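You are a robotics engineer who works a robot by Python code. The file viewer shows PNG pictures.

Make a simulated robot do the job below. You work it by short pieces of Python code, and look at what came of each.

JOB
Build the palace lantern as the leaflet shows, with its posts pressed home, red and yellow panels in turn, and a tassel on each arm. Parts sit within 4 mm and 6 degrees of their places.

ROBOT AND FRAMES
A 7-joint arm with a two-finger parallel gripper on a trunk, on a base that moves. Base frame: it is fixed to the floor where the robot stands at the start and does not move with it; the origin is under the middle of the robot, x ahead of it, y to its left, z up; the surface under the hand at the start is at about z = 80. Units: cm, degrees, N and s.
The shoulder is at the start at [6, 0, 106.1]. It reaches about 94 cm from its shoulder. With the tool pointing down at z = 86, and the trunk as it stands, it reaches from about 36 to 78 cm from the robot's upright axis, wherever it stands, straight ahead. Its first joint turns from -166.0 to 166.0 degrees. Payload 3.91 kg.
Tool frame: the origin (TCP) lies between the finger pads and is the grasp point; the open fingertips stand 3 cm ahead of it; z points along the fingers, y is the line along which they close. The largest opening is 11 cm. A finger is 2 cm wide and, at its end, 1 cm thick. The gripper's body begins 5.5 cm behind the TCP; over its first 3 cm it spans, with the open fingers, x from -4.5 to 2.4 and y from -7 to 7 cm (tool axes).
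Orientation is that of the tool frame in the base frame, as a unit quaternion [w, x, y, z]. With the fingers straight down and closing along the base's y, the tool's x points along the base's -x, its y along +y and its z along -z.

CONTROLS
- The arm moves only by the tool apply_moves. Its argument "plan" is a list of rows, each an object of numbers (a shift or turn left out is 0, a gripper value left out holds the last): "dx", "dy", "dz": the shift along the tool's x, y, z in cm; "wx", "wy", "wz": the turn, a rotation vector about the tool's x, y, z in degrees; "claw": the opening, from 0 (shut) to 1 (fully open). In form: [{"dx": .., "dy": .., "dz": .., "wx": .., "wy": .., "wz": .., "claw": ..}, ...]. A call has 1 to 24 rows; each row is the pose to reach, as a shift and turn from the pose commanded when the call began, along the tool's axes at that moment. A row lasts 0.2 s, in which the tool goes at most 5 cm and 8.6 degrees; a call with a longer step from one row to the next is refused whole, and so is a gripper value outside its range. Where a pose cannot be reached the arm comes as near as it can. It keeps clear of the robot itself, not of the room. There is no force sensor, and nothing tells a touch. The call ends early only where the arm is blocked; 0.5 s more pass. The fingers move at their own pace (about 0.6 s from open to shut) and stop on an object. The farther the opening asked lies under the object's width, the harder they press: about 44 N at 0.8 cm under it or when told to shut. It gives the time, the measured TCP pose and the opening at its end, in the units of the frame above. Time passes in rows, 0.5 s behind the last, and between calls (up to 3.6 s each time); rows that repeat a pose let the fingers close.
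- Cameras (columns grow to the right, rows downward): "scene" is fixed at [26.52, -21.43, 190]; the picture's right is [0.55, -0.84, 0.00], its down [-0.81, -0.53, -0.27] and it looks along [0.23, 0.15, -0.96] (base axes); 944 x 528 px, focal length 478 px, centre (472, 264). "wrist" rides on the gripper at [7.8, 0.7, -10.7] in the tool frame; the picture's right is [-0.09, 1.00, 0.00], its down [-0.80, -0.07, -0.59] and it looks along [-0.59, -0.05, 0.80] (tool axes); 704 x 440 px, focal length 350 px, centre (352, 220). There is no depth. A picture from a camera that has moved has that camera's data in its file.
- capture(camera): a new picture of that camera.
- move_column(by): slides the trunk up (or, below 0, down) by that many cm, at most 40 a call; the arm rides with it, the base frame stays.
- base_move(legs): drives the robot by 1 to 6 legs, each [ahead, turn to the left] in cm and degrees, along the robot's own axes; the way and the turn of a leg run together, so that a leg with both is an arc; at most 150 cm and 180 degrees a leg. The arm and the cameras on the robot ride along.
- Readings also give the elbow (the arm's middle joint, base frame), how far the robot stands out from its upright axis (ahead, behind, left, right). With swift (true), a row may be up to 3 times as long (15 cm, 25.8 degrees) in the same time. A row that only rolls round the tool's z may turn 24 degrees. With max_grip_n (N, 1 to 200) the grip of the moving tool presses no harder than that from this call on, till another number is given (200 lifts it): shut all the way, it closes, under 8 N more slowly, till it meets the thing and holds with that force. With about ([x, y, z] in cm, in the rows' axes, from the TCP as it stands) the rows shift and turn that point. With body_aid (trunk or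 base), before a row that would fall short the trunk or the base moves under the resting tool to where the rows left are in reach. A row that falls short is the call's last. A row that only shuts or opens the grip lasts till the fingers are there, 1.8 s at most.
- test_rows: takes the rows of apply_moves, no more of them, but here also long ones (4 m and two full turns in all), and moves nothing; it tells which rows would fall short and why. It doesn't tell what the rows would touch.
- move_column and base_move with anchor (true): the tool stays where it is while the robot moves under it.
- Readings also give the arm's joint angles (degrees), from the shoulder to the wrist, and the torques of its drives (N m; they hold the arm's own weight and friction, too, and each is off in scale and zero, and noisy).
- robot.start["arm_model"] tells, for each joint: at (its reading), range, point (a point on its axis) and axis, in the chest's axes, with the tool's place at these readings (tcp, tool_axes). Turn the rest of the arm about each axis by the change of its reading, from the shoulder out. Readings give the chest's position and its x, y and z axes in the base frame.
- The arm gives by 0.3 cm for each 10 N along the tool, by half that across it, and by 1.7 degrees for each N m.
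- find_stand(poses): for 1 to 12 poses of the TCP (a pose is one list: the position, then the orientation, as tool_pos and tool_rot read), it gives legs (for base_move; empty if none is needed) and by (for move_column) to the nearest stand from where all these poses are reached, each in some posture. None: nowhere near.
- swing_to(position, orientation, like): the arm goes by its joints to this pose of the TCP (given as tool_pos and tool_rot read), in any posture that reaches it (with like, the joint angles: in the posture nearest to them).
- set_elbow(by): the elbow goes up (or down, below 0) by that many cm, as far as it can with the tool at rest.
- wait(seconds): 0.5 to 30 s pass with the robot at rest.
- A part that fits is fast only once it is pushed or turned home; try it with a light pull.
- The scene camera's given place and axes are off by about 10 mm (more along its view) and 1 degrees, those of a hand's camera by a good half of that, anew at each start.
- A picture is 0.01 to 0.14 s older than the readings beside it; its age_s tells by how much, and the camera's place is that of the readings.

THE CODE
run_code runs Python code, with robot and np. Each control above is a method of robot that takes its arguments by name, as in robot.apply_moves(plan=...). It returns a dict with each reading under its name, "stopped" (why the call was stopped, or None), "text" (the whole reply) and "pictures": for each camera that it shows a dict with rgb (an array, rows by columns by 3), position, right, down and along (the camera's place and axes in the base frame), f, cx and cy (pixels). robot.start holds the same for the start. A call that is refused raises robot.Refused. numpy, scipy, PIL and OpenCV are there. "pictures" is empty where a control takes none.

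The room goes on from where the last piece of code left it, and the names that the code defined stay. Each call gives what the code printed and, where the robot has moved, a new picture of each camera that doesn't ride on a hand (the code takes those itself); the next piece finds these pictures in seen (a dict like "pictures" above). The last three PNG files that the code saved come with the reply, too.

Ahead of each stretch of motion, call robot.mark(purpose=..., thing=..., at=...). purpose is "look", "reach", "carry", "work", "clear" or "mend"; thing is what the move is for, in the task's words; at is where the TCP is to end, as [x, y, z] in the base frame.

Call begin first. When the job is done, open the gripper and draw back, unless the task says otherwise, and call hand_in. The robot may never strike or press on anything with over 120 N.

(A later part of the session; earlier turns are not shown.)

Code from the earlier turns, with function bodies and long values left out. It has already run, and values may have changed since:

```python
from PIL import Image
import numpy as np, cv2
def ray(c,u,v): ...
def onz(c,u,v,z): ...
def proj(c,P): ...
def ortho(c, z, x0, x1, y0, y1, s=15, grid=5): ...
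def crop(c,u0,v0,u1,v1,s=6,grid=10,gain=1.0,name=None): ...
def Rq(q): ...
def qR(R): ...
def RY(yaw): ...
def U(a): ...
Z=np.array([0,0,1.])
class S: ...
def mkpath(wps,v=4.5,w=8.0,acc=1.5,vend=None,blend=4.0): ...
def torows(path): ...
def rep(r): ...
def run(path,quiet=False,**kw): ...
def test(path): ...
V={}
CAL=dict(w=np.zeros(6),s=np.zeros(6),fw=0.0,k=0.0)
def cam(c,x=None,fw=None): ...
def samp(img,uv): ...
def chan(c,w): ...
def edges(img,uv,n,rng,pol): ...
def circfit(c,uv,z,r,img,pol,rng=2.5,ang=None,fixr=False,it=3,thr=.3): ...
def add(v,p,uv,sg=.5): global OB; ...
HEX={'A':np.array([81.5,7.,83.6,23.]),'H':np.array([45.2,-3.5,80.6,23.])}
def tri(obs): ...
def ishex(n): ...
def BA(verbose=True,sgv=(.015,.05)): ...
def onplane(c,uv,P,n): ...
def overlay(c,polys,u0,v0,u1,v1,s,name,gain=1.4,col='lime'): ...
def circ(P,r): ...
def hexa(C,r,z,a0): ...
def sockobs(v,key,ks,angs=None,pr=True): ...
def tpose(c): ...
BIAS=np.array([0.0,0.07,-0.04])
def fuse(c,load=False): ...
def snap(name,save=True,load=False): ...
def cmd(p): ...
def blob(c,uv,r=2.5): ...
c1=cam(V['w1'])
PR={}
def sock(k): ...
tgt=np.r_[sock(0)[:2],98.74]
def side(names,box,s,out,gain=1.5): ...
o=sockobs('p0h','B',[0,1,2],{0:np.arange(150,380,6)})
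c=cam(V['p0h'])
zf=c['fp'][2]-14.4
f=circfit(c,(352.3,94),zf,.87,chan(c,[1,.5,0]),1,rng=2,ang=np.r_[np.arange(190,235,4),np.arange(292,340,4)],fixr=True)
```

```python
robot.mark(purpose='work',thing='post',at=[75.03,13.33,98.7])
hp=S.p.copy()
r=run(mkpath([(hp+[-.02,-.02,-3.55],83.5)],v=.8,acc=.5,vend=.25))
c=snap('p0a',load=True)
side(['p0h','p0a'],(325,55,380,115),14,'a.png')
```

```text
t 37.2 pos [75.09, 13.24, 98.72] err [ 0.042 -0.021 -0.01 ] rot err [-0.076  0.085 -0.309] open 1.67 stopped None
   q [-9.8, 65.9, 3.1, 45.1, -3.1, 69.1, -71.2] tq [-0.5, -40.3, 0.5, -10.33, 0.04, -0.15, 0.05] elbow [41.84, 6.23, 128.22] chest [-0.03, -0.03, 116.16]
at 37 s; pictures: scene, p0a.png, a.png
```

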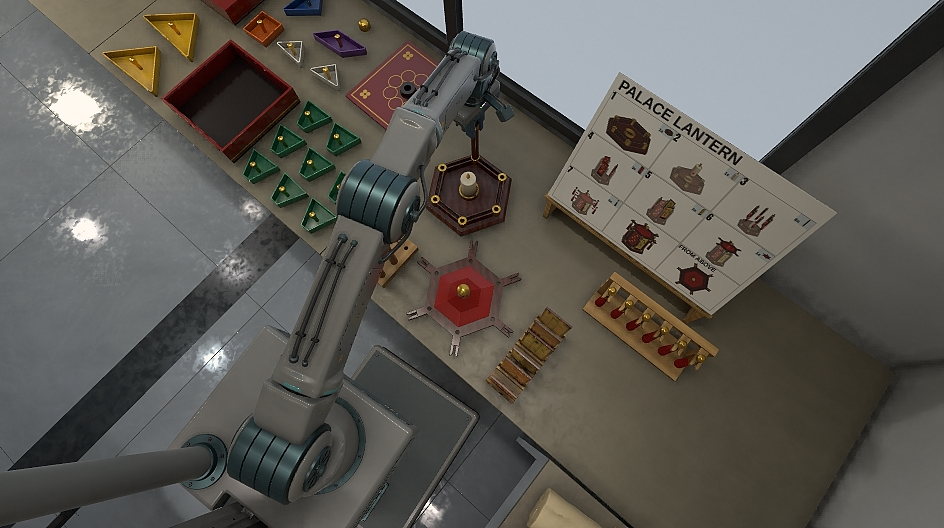

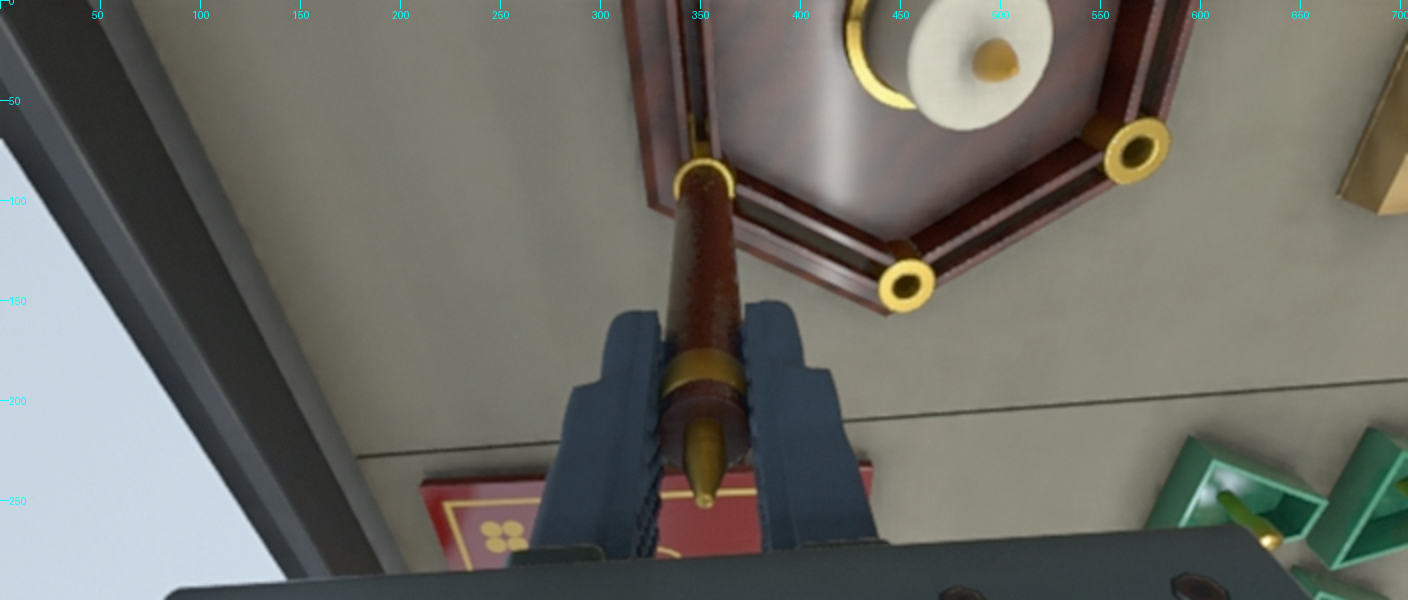

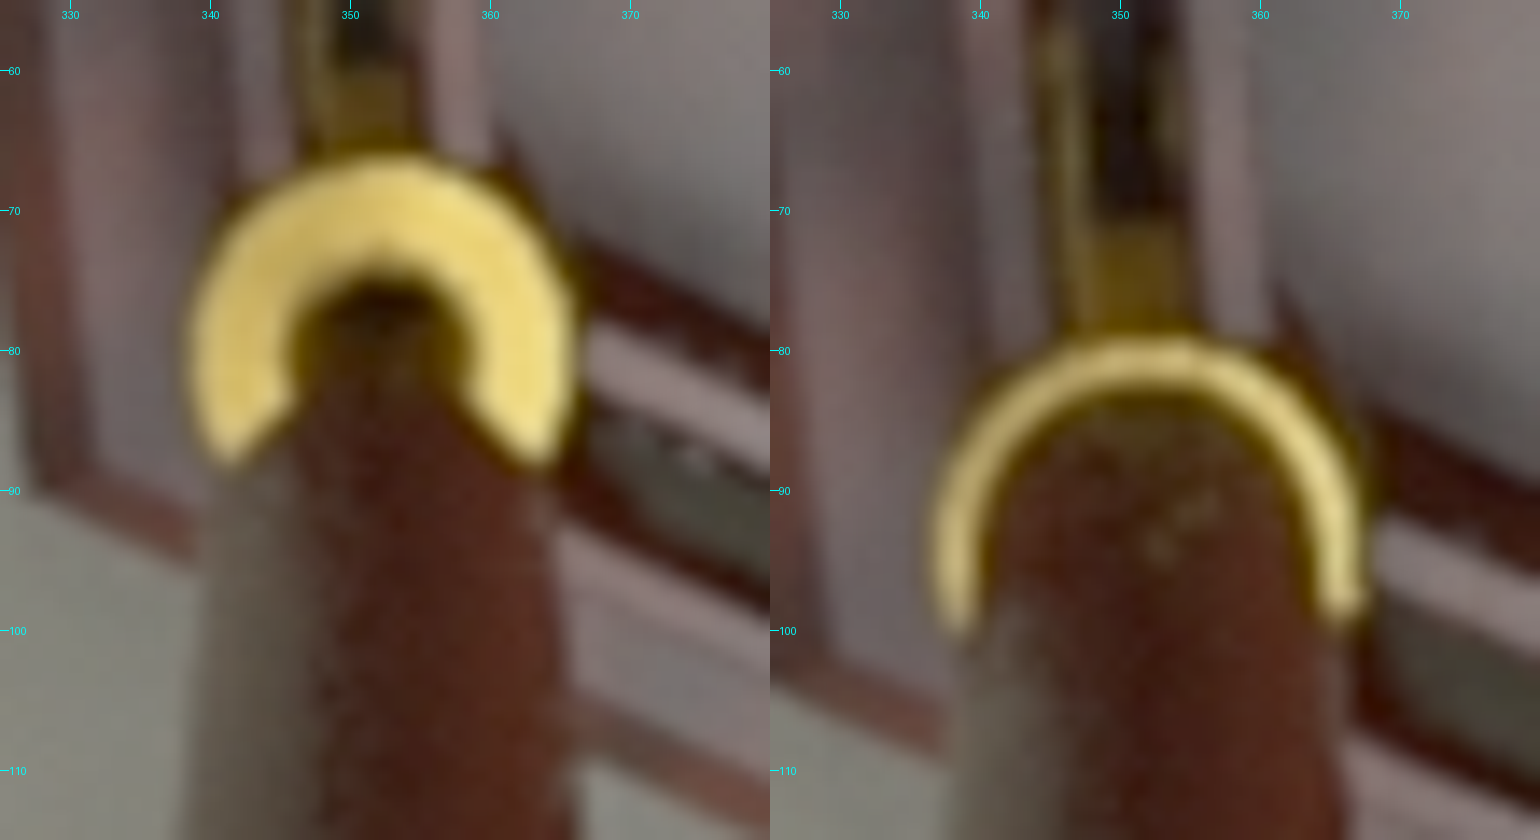

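```python
sp=S.p.copy()
r=run([(sp-Z*d,83.5,0) for d in (.25,.5,.75,.9)])
c=snap('p0b',load=True)
side(['p0a','p0b'],(325,55,380,270),5,'a.png')
```

```text
t 38.1 pos [75.06, 13.24, 98.72] err [ 0.012 -0.021  0.89 ] rot err [-0.085 -0.076 -0.309] open 1.67 stopped None
   q [-9.8, 66.2, 3.1, 44.7, -3.2, 69.1, -71.2] tq [-0.56, -24.32, 0.52, -3.97, 0.01, -0.27, 0.02] elbow [41.78, 6.4, 128.11] chest [-0.08, -0.02, 116.13]
at 38 s; pictures: scene, p0b.png, a.png
```

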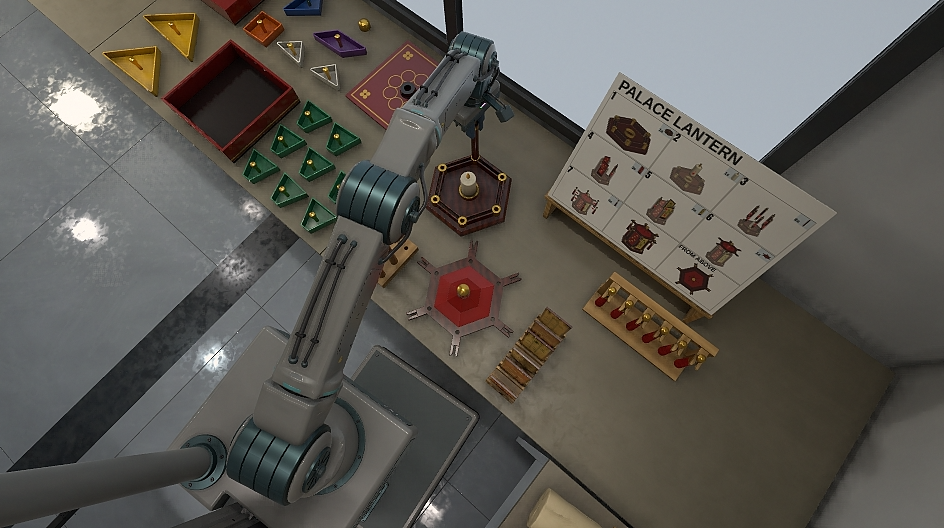

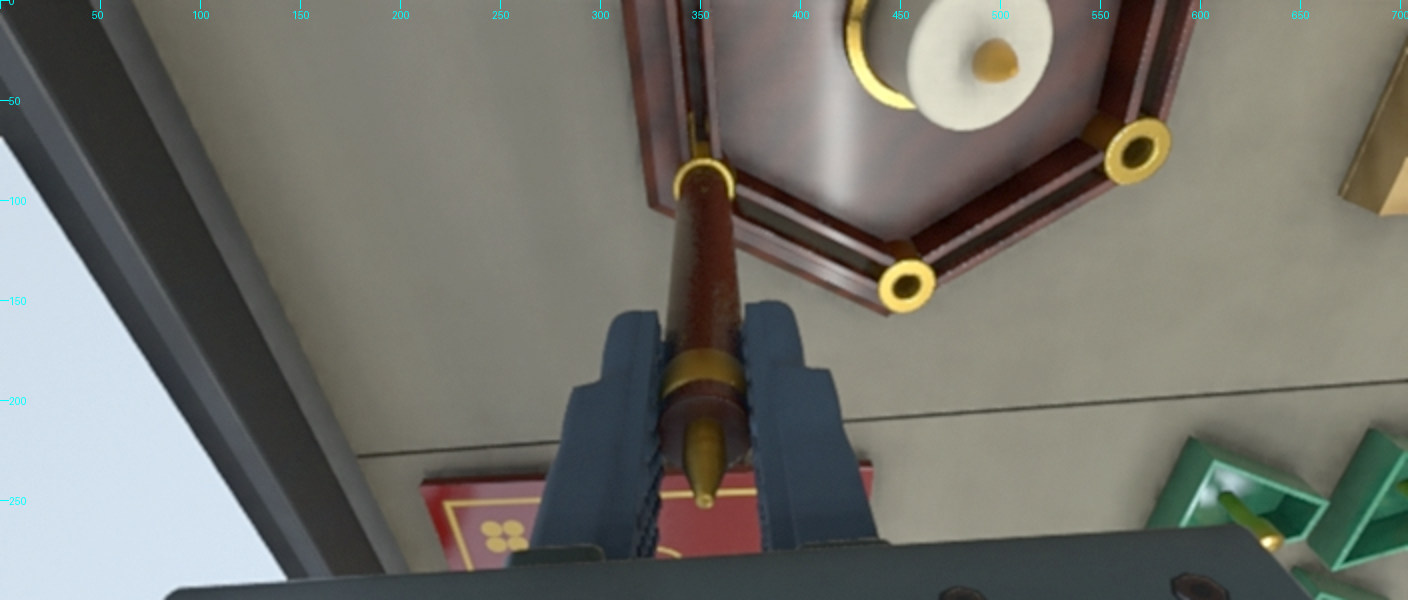

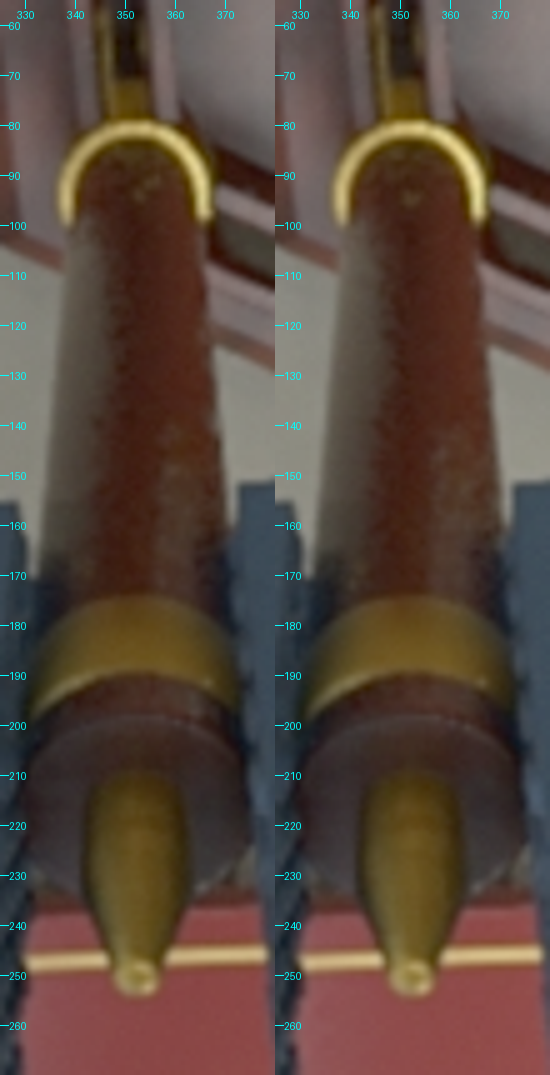

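```python
r=run([(sp-Z*d,83.5,0) for d in (.3,-.22)])
c=snap('p0c',load=True)
side(['p0b','p0c'],(325,55,380,115),14,'a.png')
for v in ('p0a','p0b','p0c'):
    c=cam(V[v]);img=chan(c,[0,1,0]);print(v,c['fp'],[circfit(c,proj(c,sock(k)),84.34,1.05,img,-1,ang=np.arange(165,365,6) if k==0 else None)[0] for k in (0,1,2)])
```

```text
t 38.7 pos [75.09, 13.25, 98.72] err [ 0.042 -0.011 -0.23 ] rot err [-0.085 -0.076 -0.309] open 1.67 stopped None
   q [-9.8, 65.7, 3.1, 45.3, -3.2, 68.9, -71.1] tq [-0.08, -41.69, 0.96, -11.6, 0.23, 0.07, -0.06] elbow [41.6, 6.1, 128.12] chest [-0.01, 0.07, 116.18]
p0a [75.048 13.274 98.698] [array([351.918,  94.961]), array([453.246, 143.14 ]), array([568.172,  76.051])]
p0b [75.018 13.275 98.7  ] [array([351.919,  94.97 ]), array([453.342, 143.278]), array([568.511,  76.22 ])]
p0c [75.045 13.286 98.7  ] [array([351.915,  95.   ]), array([453.323, 143.253]), array([568.405,  76.165])]
at 39 s; pictures: scene, p0c.png, a.png
```

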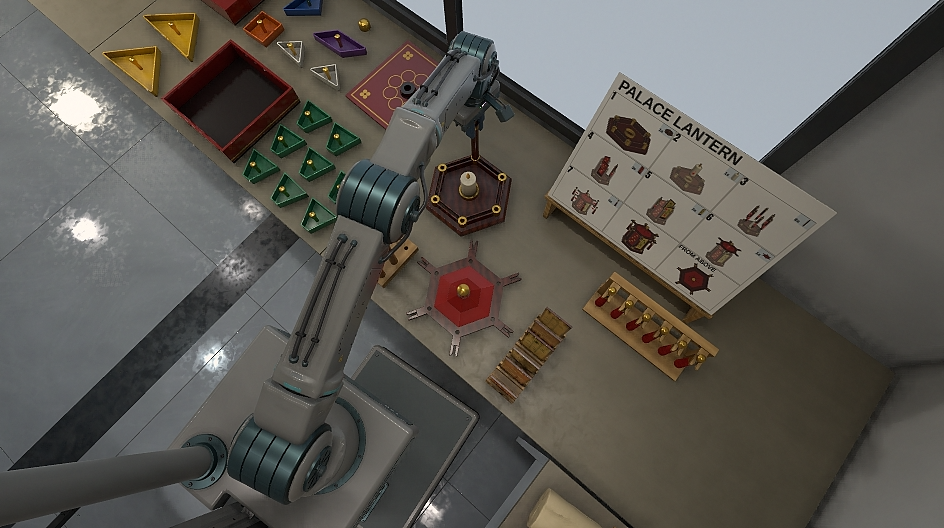

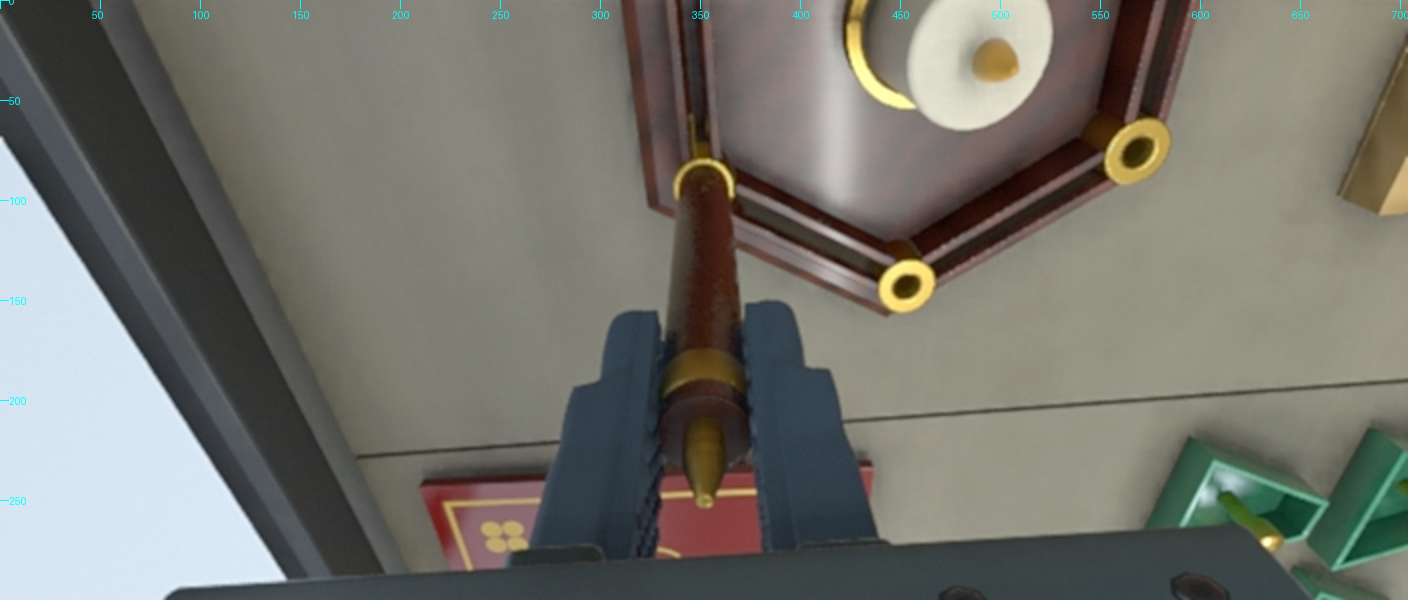

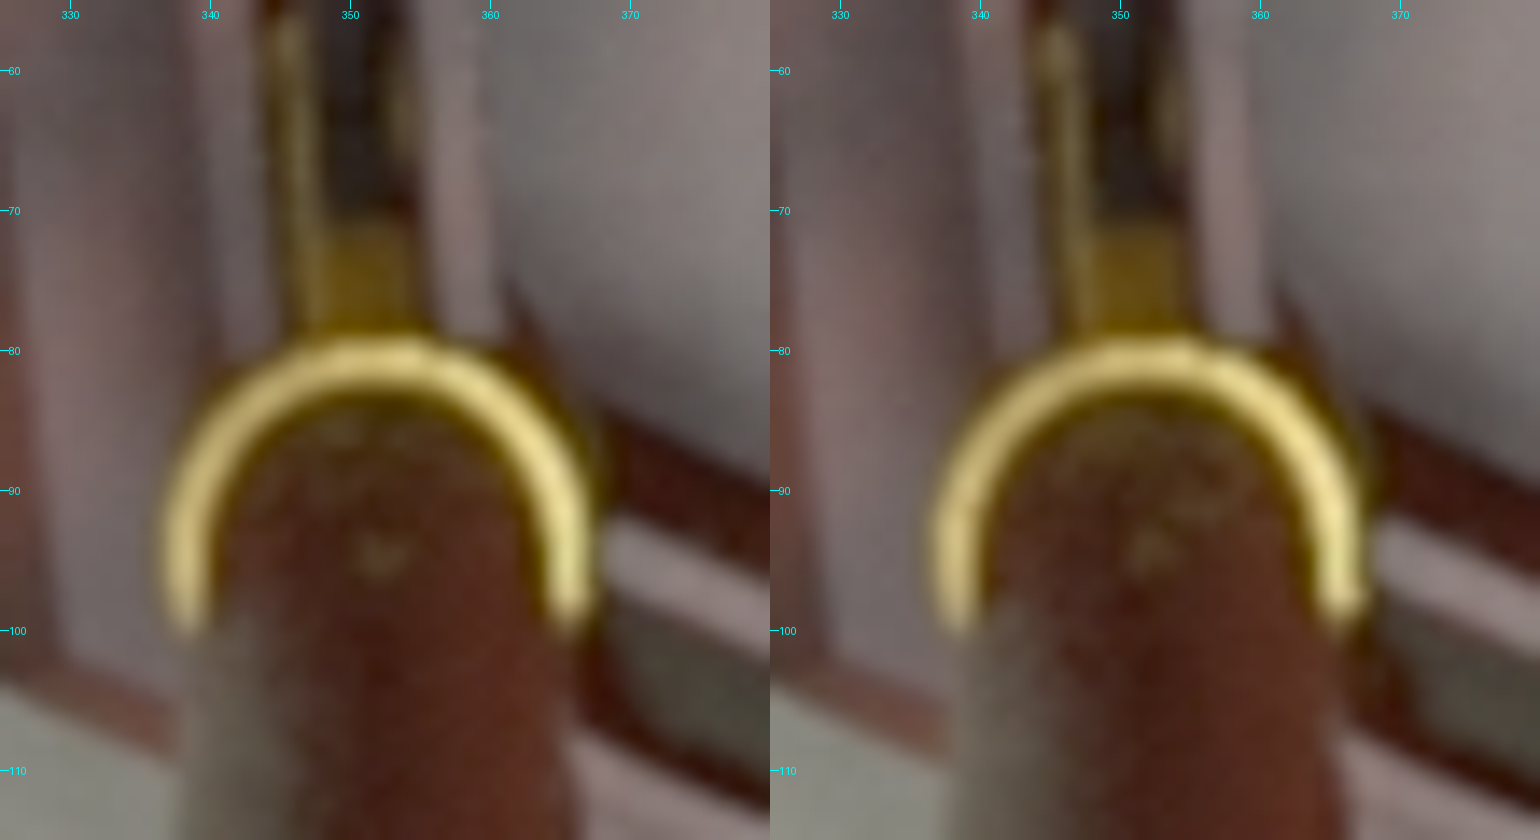

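```python
def fetch_post(n,k,zc,name):
    robot.mark(purpose='clear',thing='post',at=[float(S.p[0]),float(S.p[1]),106.])
    run([(np.r_[S.p[:2],98.76],S.yaw,3.2/11)],quiet=True)
    robot.mark(purpose='reach',thing='post',at=PR[n].tolist())
    g=cmd(PR[n])
    run(mkpath([(np.r_[S.p[:2],108],83.5,3.2),(np.r_[g[:2],108],83.5,2.8),(g,83.5,2.8)],blend=[3.5,4.5],vend=.7))
    r=run([(S.p,S.yaw,0.0)],quiet=True); print('grip',r['opening']); assert 1.55<r['opening']<1.8
    c=cam(snap(name+'g',save=False))
    f=circfit(c,(352.3,94.7),82.1,.87,chan(c,[1,.5,0]),1,rng=3,ang=np.arange(175,355,5),fixr=True); fh=c['fR'].T@(f[1]-c['fp']); print('foot at grip',fh,f[3:])
    off=RY(83.5)@np.r_[fh[:2]-[-.08,.04],0]*(np.abs(fh[:2]).max()<.35)
    tgt=np.r_[sock(k)[:2],98.74]-off+[-.02,-.02,0]
    robot.mark(purpose='carry',thing='post',at=tgt.tolist())
    run(mkpath([(np.r_[S.p[:2],zc],83.5),(cmd(np.r_[tgt[:2],zc]),83.5),(cmd(tgt+[0,0,3.5]),83.5)],blend=[4,3],vend=.8))
    c=cam(snap(name+'h'))
    o=circfit(c,proj(c,sock(k)),HEX['B'][2],1.05,chan(c,[0,1,0]),-1,rng=3,ang=np.arange(150,380,6))
    f2=circfit(c,f[0],c['fp'][2]-14.4,.87,chan(c,[1,.5,0]),1,rng=2,ang=np.r_[np.arange(190,235,4),np.arange(292,340,4)],fixr=True)
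    fw=c['fp']+c['fR']@fh
    print('socket',o[1]-sock(k),o[2:],'miss hover',f2[1]-o[1],f2[3:],'miss grip',fw-o[1])
    return (f2[1]+fw)[:2]/2-o[1][:2], np.linalg.norm((f2[1]-fw)[:2])
def seat_post(miss,name):
    p=np.r_[S.p[:2]-miss,98.73]
    robot.mark(purpose='work',thing='post',at=(p+BIAS).tolist())
    r1=run(mkpath([(p+Z*2.6,83.5),(p-Z*.9,83.5)],v=.8,acc=.6,vend=.3,blend=.3))
    assert abs(r1['tool_pos'][2]-98.72)<.25,'not seated'
    a=cam(snap(name+'b',save=False,load=True))
    r2=run([(p-Z*d,83.5,0) for d in (.3,-.25)])
    b=cam(snap(name+'c',load=True))
    print('rise on pull',b['fp'][2]-a['fp'][2])
    k=np.argmin([np.linalg.norm(sock(k)[:2]-p[:2]) for k in range(6)])
    print([circfit(c,(352,95),84.34,1.05,chan(c,[0,1,0]),-1,ang=np.arange(165,365,6))[0] for c in (a,b)])
BA(False,(.045,.07))
miss,dis=fetch_post('fl',5,110,'p5')
print(miss,dis)
if np.linalg.norm(miss)<.25 and dis<.12: seat_post(miss,'p5')
```

```text
w [-0.093  0.152  0.358 -0.054  0.331 -0.255] [0.023 0.053 0.115 0.076 0.071 0.069]
s [-0.32  -0.217  1.189  1.026 -1.378 -0.386] [0.492 0.366 0.231 0.187 0.25  0.096]
fw,R,ft [0.114 8.513 2.991 0.952 0.055] [0.653 0.014 0.079 0.012 0.025]
A [81.372  7.38  84.369 23.533] [0.043 0.06  0.124 0.104]
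H [45.321 -3.453 80.767 23.915] [0.048 0.051 0.143 0.107]
B [67.24   9.949 84.348 23.49 ] [0.03  0.049 0.118 0.084]
rms 0.30321758306049323 ft rms 0.29223047520991496
cam in tool [  7.425   0.548 -10.482]
t 42.9 pos [47.46, 18.24, 96.5] err [-0.017 -0.124 -0.04 ] rot err [-0.256 -0.229  0.014] open 2.82 stopped None
   q [-21.7, 34.3, 2.8, 115.9, -3.5, 29.8, -56.5] tq [-0.64, -25.99, 0.26, -5.93, -0.08, 0.03, 0.03] elbow [28.55, 9.62, 145.56] chest [0.0, -0.06, 116.16]
grip 1.65
foot at grip [-0.089 -0.06  14.379] (np.float64(0.01281287208193361), np.float64(1.0))
t 46.8 pos [73.88, 4.78, 102.2] err [-0.082 -0.016 -0.08 ] rot err [-0.076  0.085  0.014] open 1.65 stopped None
   q [-3.3, 58.5, 1.9, 54.4, -1.9, 67.1, -78.5] tq [-0.15, -38.49, 0.39, -9.54, -0.07, 0.0, 0.02] elbow [40.3, 2.08, 132.53] chest [0.02, -0.07, 116.15]
socket [-0.065 -0.02   0.   ] (np.float64(1.0346932245188851), np.float64(0.006579730601307642), np.float64(1.0)) miss hover [-0.055  0.078  3.444] (np.float64(0.01342663465961683), np.float64(0.8333333333333334)) miss grip [-0.052  0.047  3.464]
[-0.053  0.062] 0.032034413046157846
t 48.4 pos [73.98, 4.72, 98.67] err [-0.036 -0.014  0.84 ] rot err [-0.085 -0.076  0.014] open 1.65 stopped None
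   q [-3.1, 61.4, 2.0, 54.6, -2.1, 64.0, -78.5] tq [-0.29, -23.14, 0.37, -4.24, -0.11, -0.25, 0.01] elbow [40.99, 2.23, 131.06] chest [-0.11, 0.09, 116.15]
t 49.1 pos [73.98, 4.71, 98.67] err [-0.036 -0.024 -0.31 ] rot err [0.    0.    0.014] open 1.65 stopped None
   q [-3.1, 60.8, 2.1, 55.5, -2.1, 63.6, -78.5] tq [0.49, -42.36, 0.18, -10.09, -0.24, 0.41, -0.02] elbow [41.02, 2.05, 131.23] chest [0.1, 0.04, 116.06]
rise on pull -0.002567113412496269
[array([351.624,  95.396]), array([351.643,  95.411])]
at 49 s; pictures: scene, p5h.png, p5c.png
```

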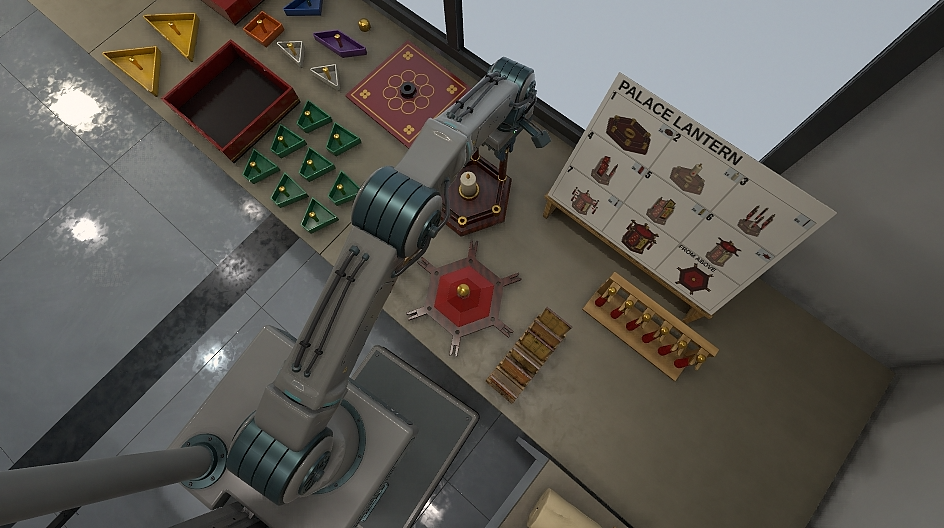

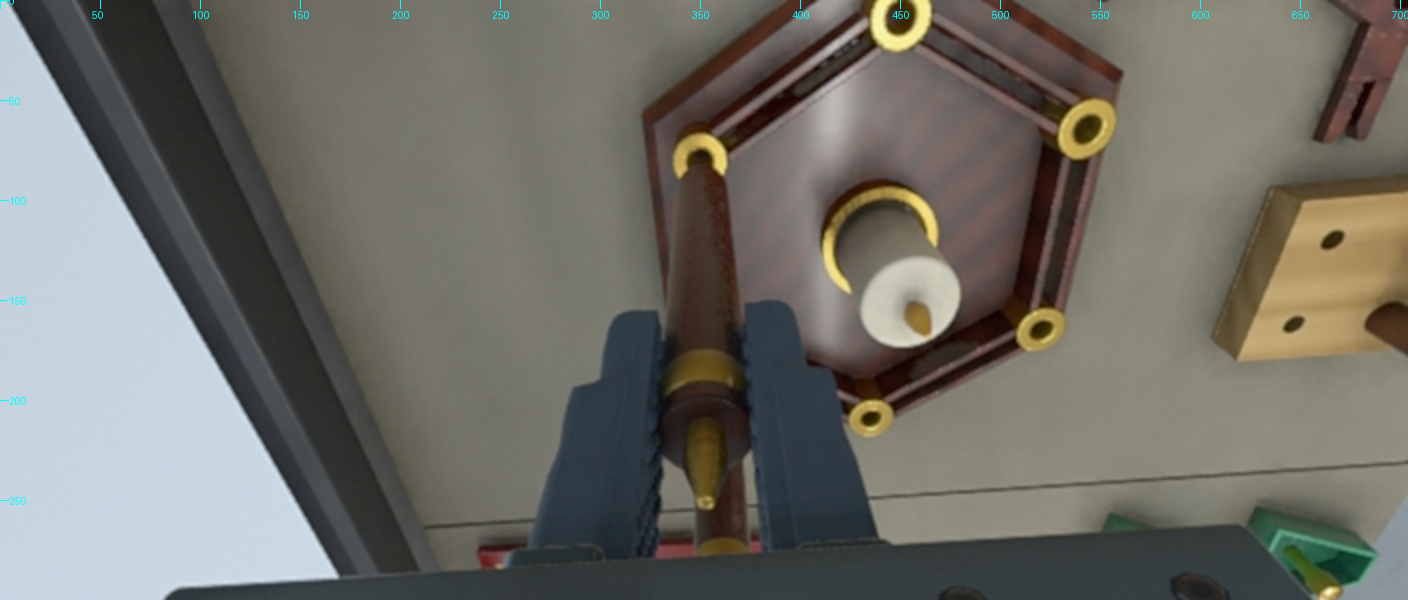

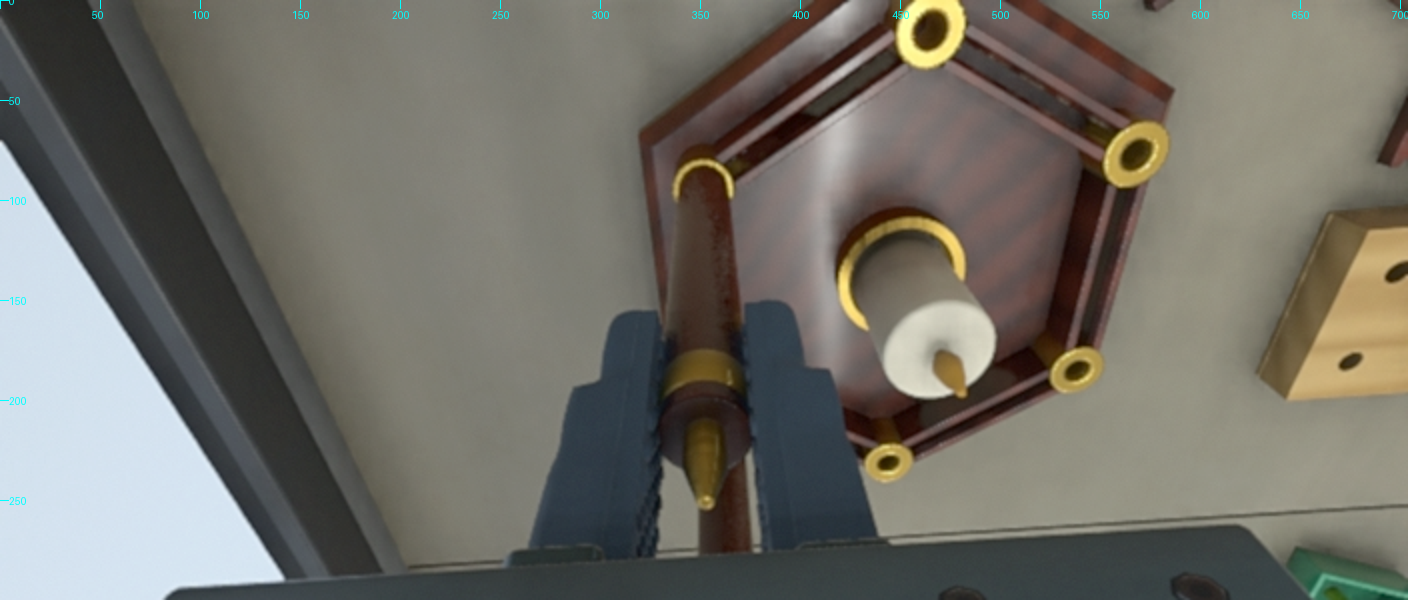

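```python
miss,dis=fetch_post('mr',1,104.5,'p1')
print(miss,dis)
if np.linalg.norm(miss)<.25 and dis<.12: seat_post(miss,'p1')
```

```text
t 53.4 pos [42.97, 14.74, 96.57] err [0.144 0.104 0.03 ] rot err [-0.153  0.171 -0.071] open 2.85 stopped None
   q [-18.3, 29.4, 3.9, 126.3, -4.9, 24.6, -57.3] tq [-0.58, -22.58, 0.24, -4.92, -0.1, -0.01, 0.06] elbow [26.7, 7.1, 147.56] chest [-0.05, -0.1, 116.11]
grip 1.67
foot at grip [-0.062  0.057 14.428] (np.float64(0.01229702357192229), np.float64(0.9722222222222222))
t 56.8 pos [68.11, 18.66, 102.24] err [-0.095  0.327 -0.04 ] rot err [ 0.009  0.162 -0.071] open 1.67 stopped None
   q [-15.1, 52.4, 2.9, 66.6, -2.6, 61.1, -65.3] tq [-0.18, -36.42, 0.32, -9.16, -0.03, -0.03, 0.01] elbow [37.39, 8.35, 136.22] chest [-0.06, -0.11, 116.15]
socket [-0.004 -0.157  0.   ] (np.float64(1.0274448838660315), np.float64(0.010967981936642408), np.float64(1.0)) miss hover [-0.073  0.344  3.487] (np.float64(0.010876765380020708), np.float64(0.625)) miss grip [-0.106  0.335  3.46 ]
[-0.089  0.34 ] 0.03464845197909664
at 57 s; pictures: scene, p1h.png
```

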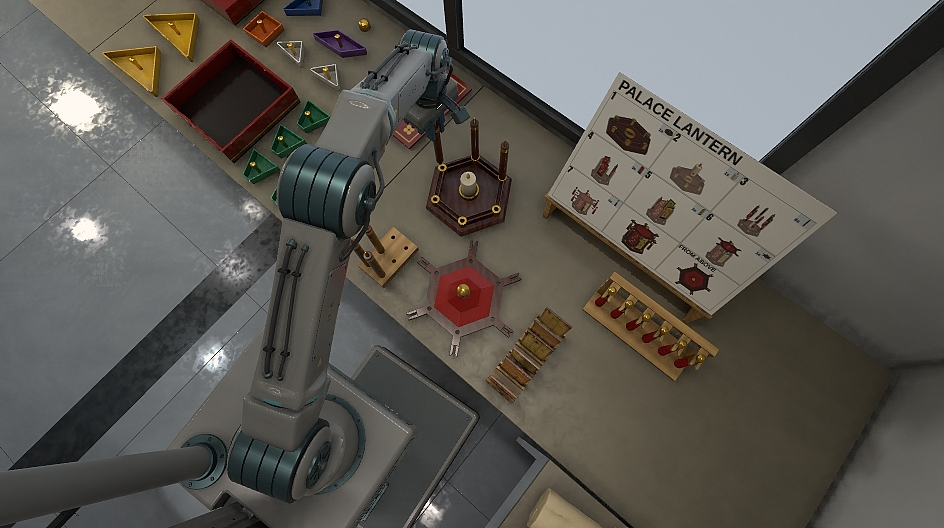

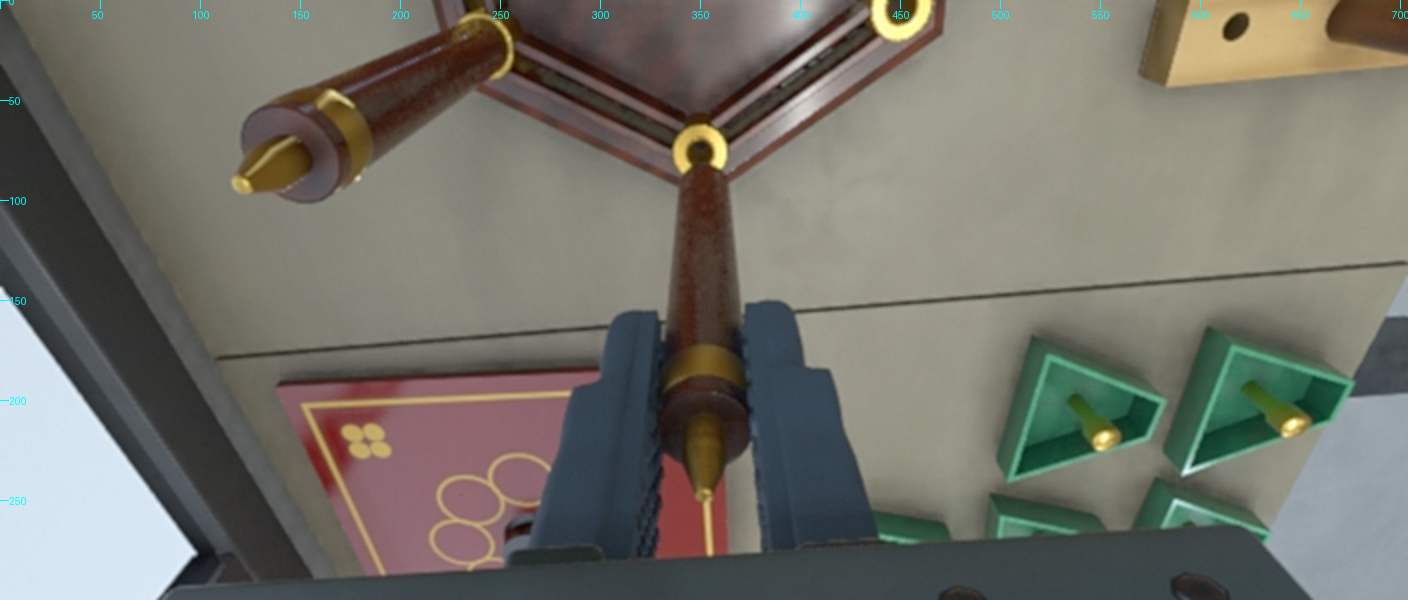

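```python
c=robot.capture(camera='wrist'); print(c['text'][:300])
c=c['pictures']['wrist']; p,R=tpose(c); print(p-S.p, tpose(V['p1h']['raw'])[0]-S.p)
cc=cam(dict(V['p1h'],rgb=c['rgb']))
for c_ in (cam(V['p1h']),cc):
    o=circfit(c_,(350,75),HEX['B'][2],1.05,chan(c_,[0,1,0]),-1,rng=5,ang=np.arange(150,380,6));print(o)
```

```text
taken
[-0.062  0.231 -0.057] [-0.062  0.231 -0.057]
(array([350.119,  76.647]), array([68.202, 18.25 , 84.348]), np.float64(1.0274497726337906), np.float64(0.01096706876751825), np.float64(1.0))
(array([350.115,  76.635]), array([68.202, 18.249, 84.348]), np.float64(1.0269556680732441), np.float64(0.010693569648785503), np.float64(1.0))
at 57 s; pictures: none, as the robot has not moved
```

```python
def post_miss(name,k,h):
    c=cam(snap(name)); g=cam(V[name[:2]+'g'])
    f=circfit(g,(352.3,94.7),82.1,.87,chan(g,[1,.5,0]),1,rng=3,ang=np.arange(175,355,5),fixr=True); fh=g['fR'].T@(f[1]-g['fp'])
    o=circfit(c,proj(c,sock(k)),HEX['B'][2],1.05,chan(c,[0,1,0]),-1,rng=4,ang=np.arange(165,365,6))
    m=(c['fp']+c['fR']@fh-o[1]); print('miss',m,o[2:]); return m[:2]
r=run(mkpath([(np.r_[S.p[:2]-miss*.8,98.73+2.3],83.5)],v=.8,acc=.5,vend=.3))
miss=post_miss('p1i',1,2.3)
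```

```text
t 58.0 pos [68.32, 18.11, 101.01] err [ 0.044  0.048 -0.02 ] rot err [ 0.009  0.162 -0.071] open 1.67 stopped None
   q [-14.7, 53.3, 2.9, 67.0, -2.7, 59.9, -65.7] tq [-0.19, -35.54, 0.44, -9.25, -0.02, -0.04, -0.01] elbow [37.82, 8.62, 135.87] chest [-0.05, -0.1, 116.15]
miss [-0.005 -0.157  2.3  ] (np.float64(1.037048154219552), np.float64(0.010576868222553631), np.float64(0.9705882352941176))
at 58 s; pictures: scene, p1i.png
```

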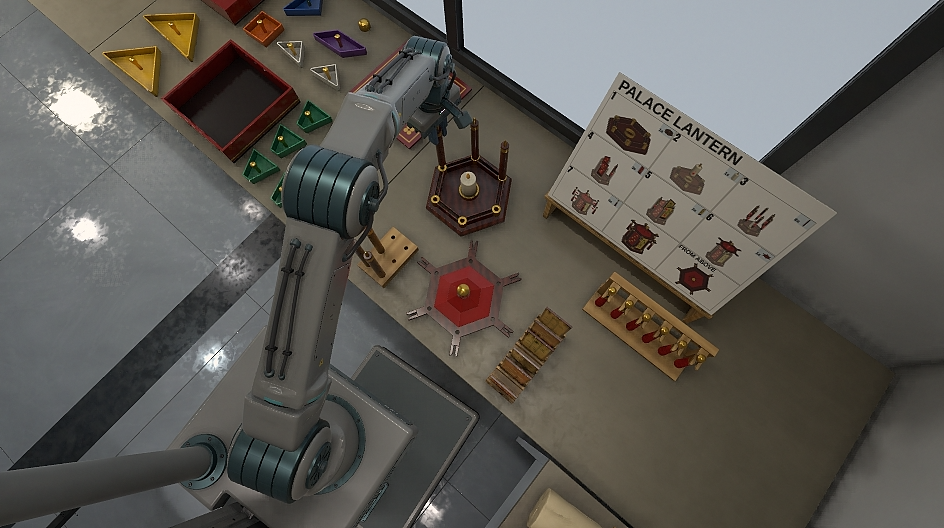

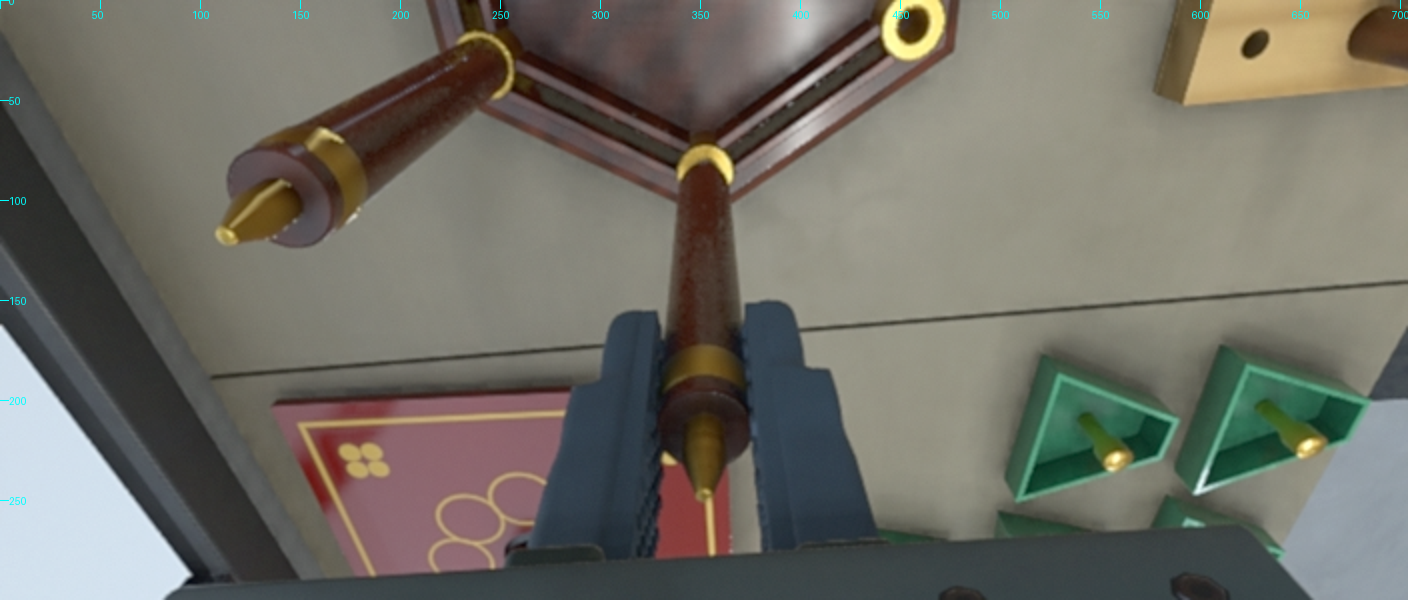

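```python
def seat_post(miss,name,h=2.6):
    p=np.r_[S.p[:2]-miss,98.73]
    robot.mark(purpose='work',thing='post',at=(p+BIAS).tolist())
    r1=run(mkpath([(p+Z*h,83.5),(p-Z*.9,83.5)],v=.7,acc=.5,vend=.3,blend=.3))
    assert abs(r1['tool_pos'][2]-98.72)<.25,'not seated'
    a=cam(snap(name+'b',save=False,load=True))
    r2=run([(p-Z*d,83.5,0) for d in (.3,-.25)])
    b=cam(snap(name+'c',load=True))
    print('rise on pull',b['fp'][2]-a['fp'][2],b['fp'])
    print([circfit(c,(352,95),84.34,1.05,chan(c,[0,1,0]),-1,ang=np.arange(165,365,6))[0] for c in (a,b)])
seat_post(np.array([0.02,-.16]),'p1',2.1)
```

```text
t 59.4 pos [68.2, 18.41, 98.8] err [-0.056  0.188  0.97 ] rot err [-0.076  0.086 -0.071] open 1.67 stopped None
   q [-14.9, 55.4, 2.9, 67.1, -3.0, 57.7, -65.3] tq [-0.24, -19.67, 0.48, -3.43, 0.01, -0.39, 0.04] elbow [37.99, 8.81, 134.82] chest [-0.21, 0.03, 116.28]
t 60.0 pos [68.21, 18.41, 98.8] err [-0.046  0.188 -0.18 ] rot err [-0.076  0.086 -0.071] open 1.67 stopped None
   q [-14.8, 55.0, 3.0, 67.5, -3.0, 57.6, -65.3] tq [0.46, -37.8, 0.39, -10.02, -0.08, 0.0, -0.07] elbow [38.11, 8.59, 134.95] chest [0.04, -0.05, 116.3]
rise on pull 0.004764352355010715 [68.183 18.38  98.776]
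[array([351.735,  94.484]), array([351.735,  94.502])]
at 60 s; pictures: scene, p1c.png
```

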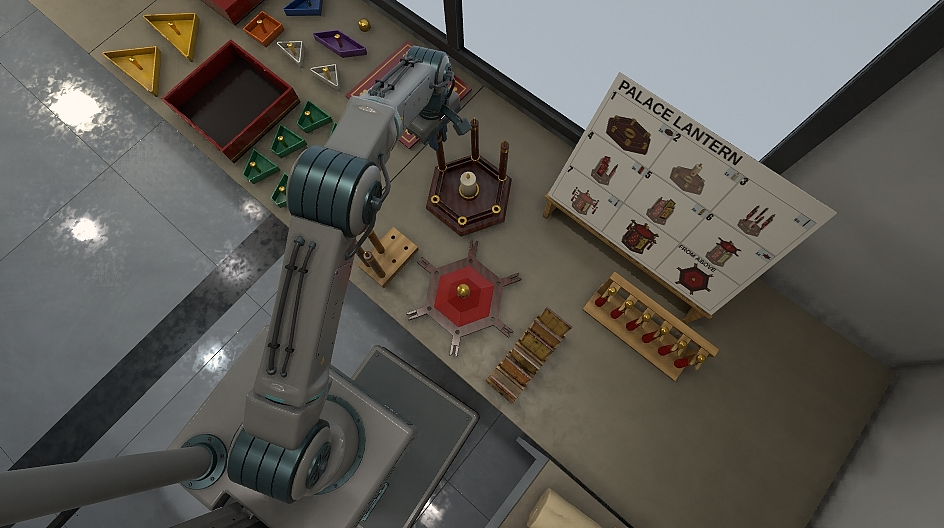

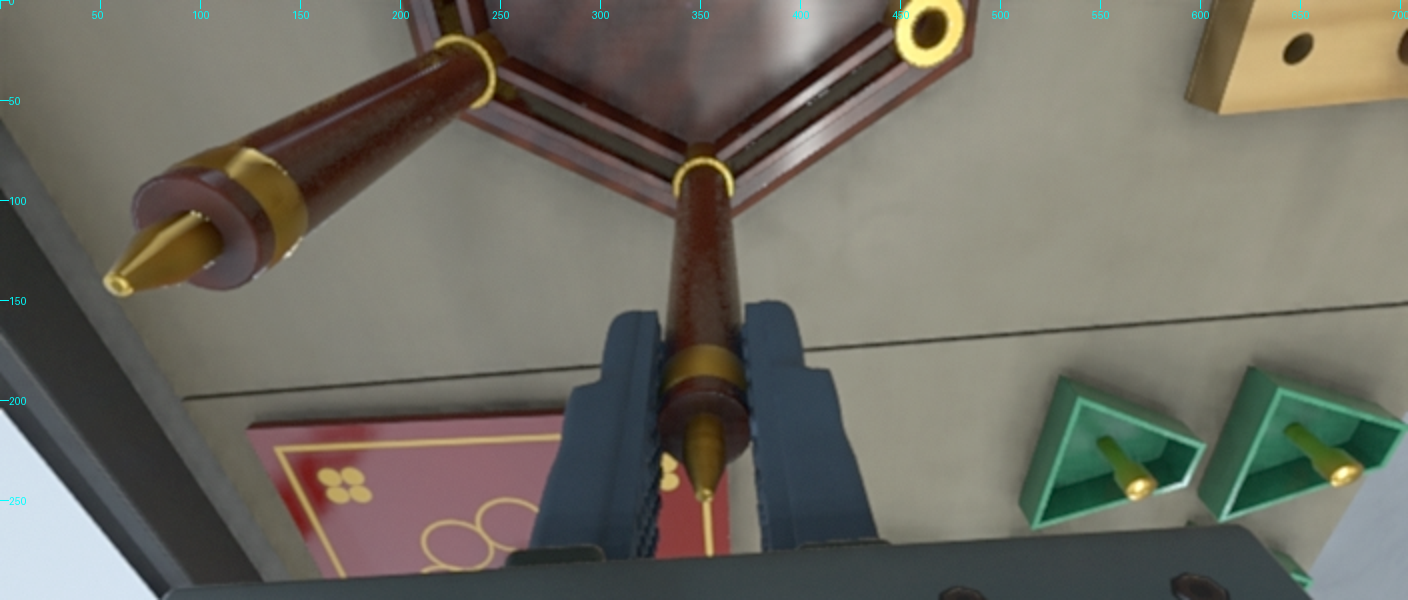

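```python
def fetch_post(n,k,zc,name):
    robot.mark(purpose='clear',thing='post',at=[float(S.p[0]),float(S.p[1]),106.])
    run([(np.r_[S.p[:2],98.76],S.yaw,3.2/11)],quiet=True)
    robot.mark(purpose='reach',thing='post',at=PR[n].tolist())
    g=cmd(PR[n])
    run(mkpath([(np.r_[S.p[:2],108],83.5,3.2),(np.r_[g[:2],108],83.5,2.8),(g,83.5,2.8)],blend=[3.5,4.5],vend=.6))
    r=run([(S.p,S.yaw,0.0)],quiet=True); print('grip',r['opening']); assert 1.55<r['opening']<1.8
    c=cam(snap(name+'g',save=False))
    f=circfit(c,(352.3,94.7),82.1,.87,chan(c,[1,.5,0]),1,rng=3,ang=np.arange(175,355,5),fixr=True); fh=c['fR'].T@(f[1]-c['fp']); print('foot at grip',fh,f[3:])
    off=RY(83.5)@np.r_[fh[:2]-[-.08,.04],0]*(np.abs(fh[:2]).max()<.35)*.6
    tgt=np.r_[sock(k)[:2],98.74]-off+[-.0,-.04,0]
    robot.mark(purpose='carry',thing='post',at=tgt.tolist())
    run(mkpath([(np.r_[S.p[:2],zc],83.5),(cmd(np.r_[tgt[:2],zc]),83.5),(cmd(tgt+[0,0,2.7]),83.5)],blend=[4,2.5],vend=.45))
    c=cam(snap(name+'h'))
    o=circfit(c,proj(c,sock(k)),HEX['B'][2],1.05,chan(c,[0,1,0]),-1,rng=3,ang=np.arange(160,370,6))
    f2=circfit(c,f[0],c['fp'][2]-14.4,.87,chan(c,[1,.5,0]),1,rng=2,ang=np.r_[np.arange(190,235,4),np.arange(292,340,4)],fixr=True)
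    fw=c['fp']+c['fR']@fh
    print('socket',o[1]-sock(k),o[2:],'miss hover',f2[1]-o[1],f2[3:],'miss grip',fw-o[1])
    return (f2[1]+fw)[:2]/2-o[1][:2], np.linalg.norm((f2[1]-fw)[:2])
miss,dis=fetch_post('ml',4,106,'p4')
print(miss,dis)
if np.linalg.norm(miss)<.3 and dis<.12: seat_post(miss*.6,'p4',2.2)
```

```text
t 64.3 pos [43.32, 18.96, 96.46] err [ 0.027  0.13  -0.08 ] rot err [-0.067  0.247 -0.147] open 2.76 stopped None
   q [-24.0, 31.4, 3.5, 122.2, -4.2, 26.6, -52.7] tq [-0.16, -23.48, 0.66, -5.74, -0.06, 0.1, -0.06] elbow [26.75, 9.55, 146.69] chest [0.04, -0.06, 116.25]
grip 1.65
foot at grip [ 0.065  0.028 14.384] (np.float64(0.01259856892547988), np.float64(1.0))
t 68.3 pos [66.31, 1.6, 101.33] err [ 0.032  0.132 -0.15 ] rot err [-0.153  0.171 -0.147] open 1.65 stopped None
   q [-0.3, 46.1, 1.9, 80.7, -1.9, 53.4, -80.6] tq [-0.21, -33.67, 0.25, -9.03, -0.04, 0.04, 0.01] elbow [35.95, 0.26, 139.89] chest [0.06, -0.07, 116.27]
socket [0.004 0.021 0.   ] (np.float64(1.0352960451875926), np.float64(0.010255636889870036), np.float64(1.0)) miss hover [-0.051 -0.031  2.648] (np.float64(0.026069388572585256), np.float64(0.9166666666666666)) miss grip [-0.066 -0.05   2.665]
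[-0.058 -0.04 ] 0.024066520702347462
t 69.7 pos [66.2, 1.56, 98.52] err [-0.113  0.067  0.69 ] rot err [-0.238  0.095 -0.147] open 1.65 stopped None
   q [-0.3, 48.7, 2.0, 80.9, -2.2, 50.5, -80.3] tq [-0.33, -18.99, 0.27, -3.06, -0.03, -0.25, 0.02] elbow [36.64, -0.06, 138.44] chest [-0.24, 0.06, 116.15]
t 70.3 pos [66.22, 1.54, 98.53] err [-0.093  0.047 -0.45 ] rot err [-0.076  0.085 -0.147] open 1.65 stopped None
   q [-0.2, 48.3, 2.1, 81.3, -2.2, 50.5, -80.4] tq [0.53, -39.19, 0.09, -11.19, -0.3, 0.03, -0.05] elbow [37.05, 0.29, 138.57] chest [0.14, -0.0, 116.11]
rise on pull 0.008291563350979914 [66.16   1.626 98.648]
[array([351.617,  93.061]), array([351.606,  93.05 ])]
at 70 s; pictures: scene, p4h.png, p4c.png
```

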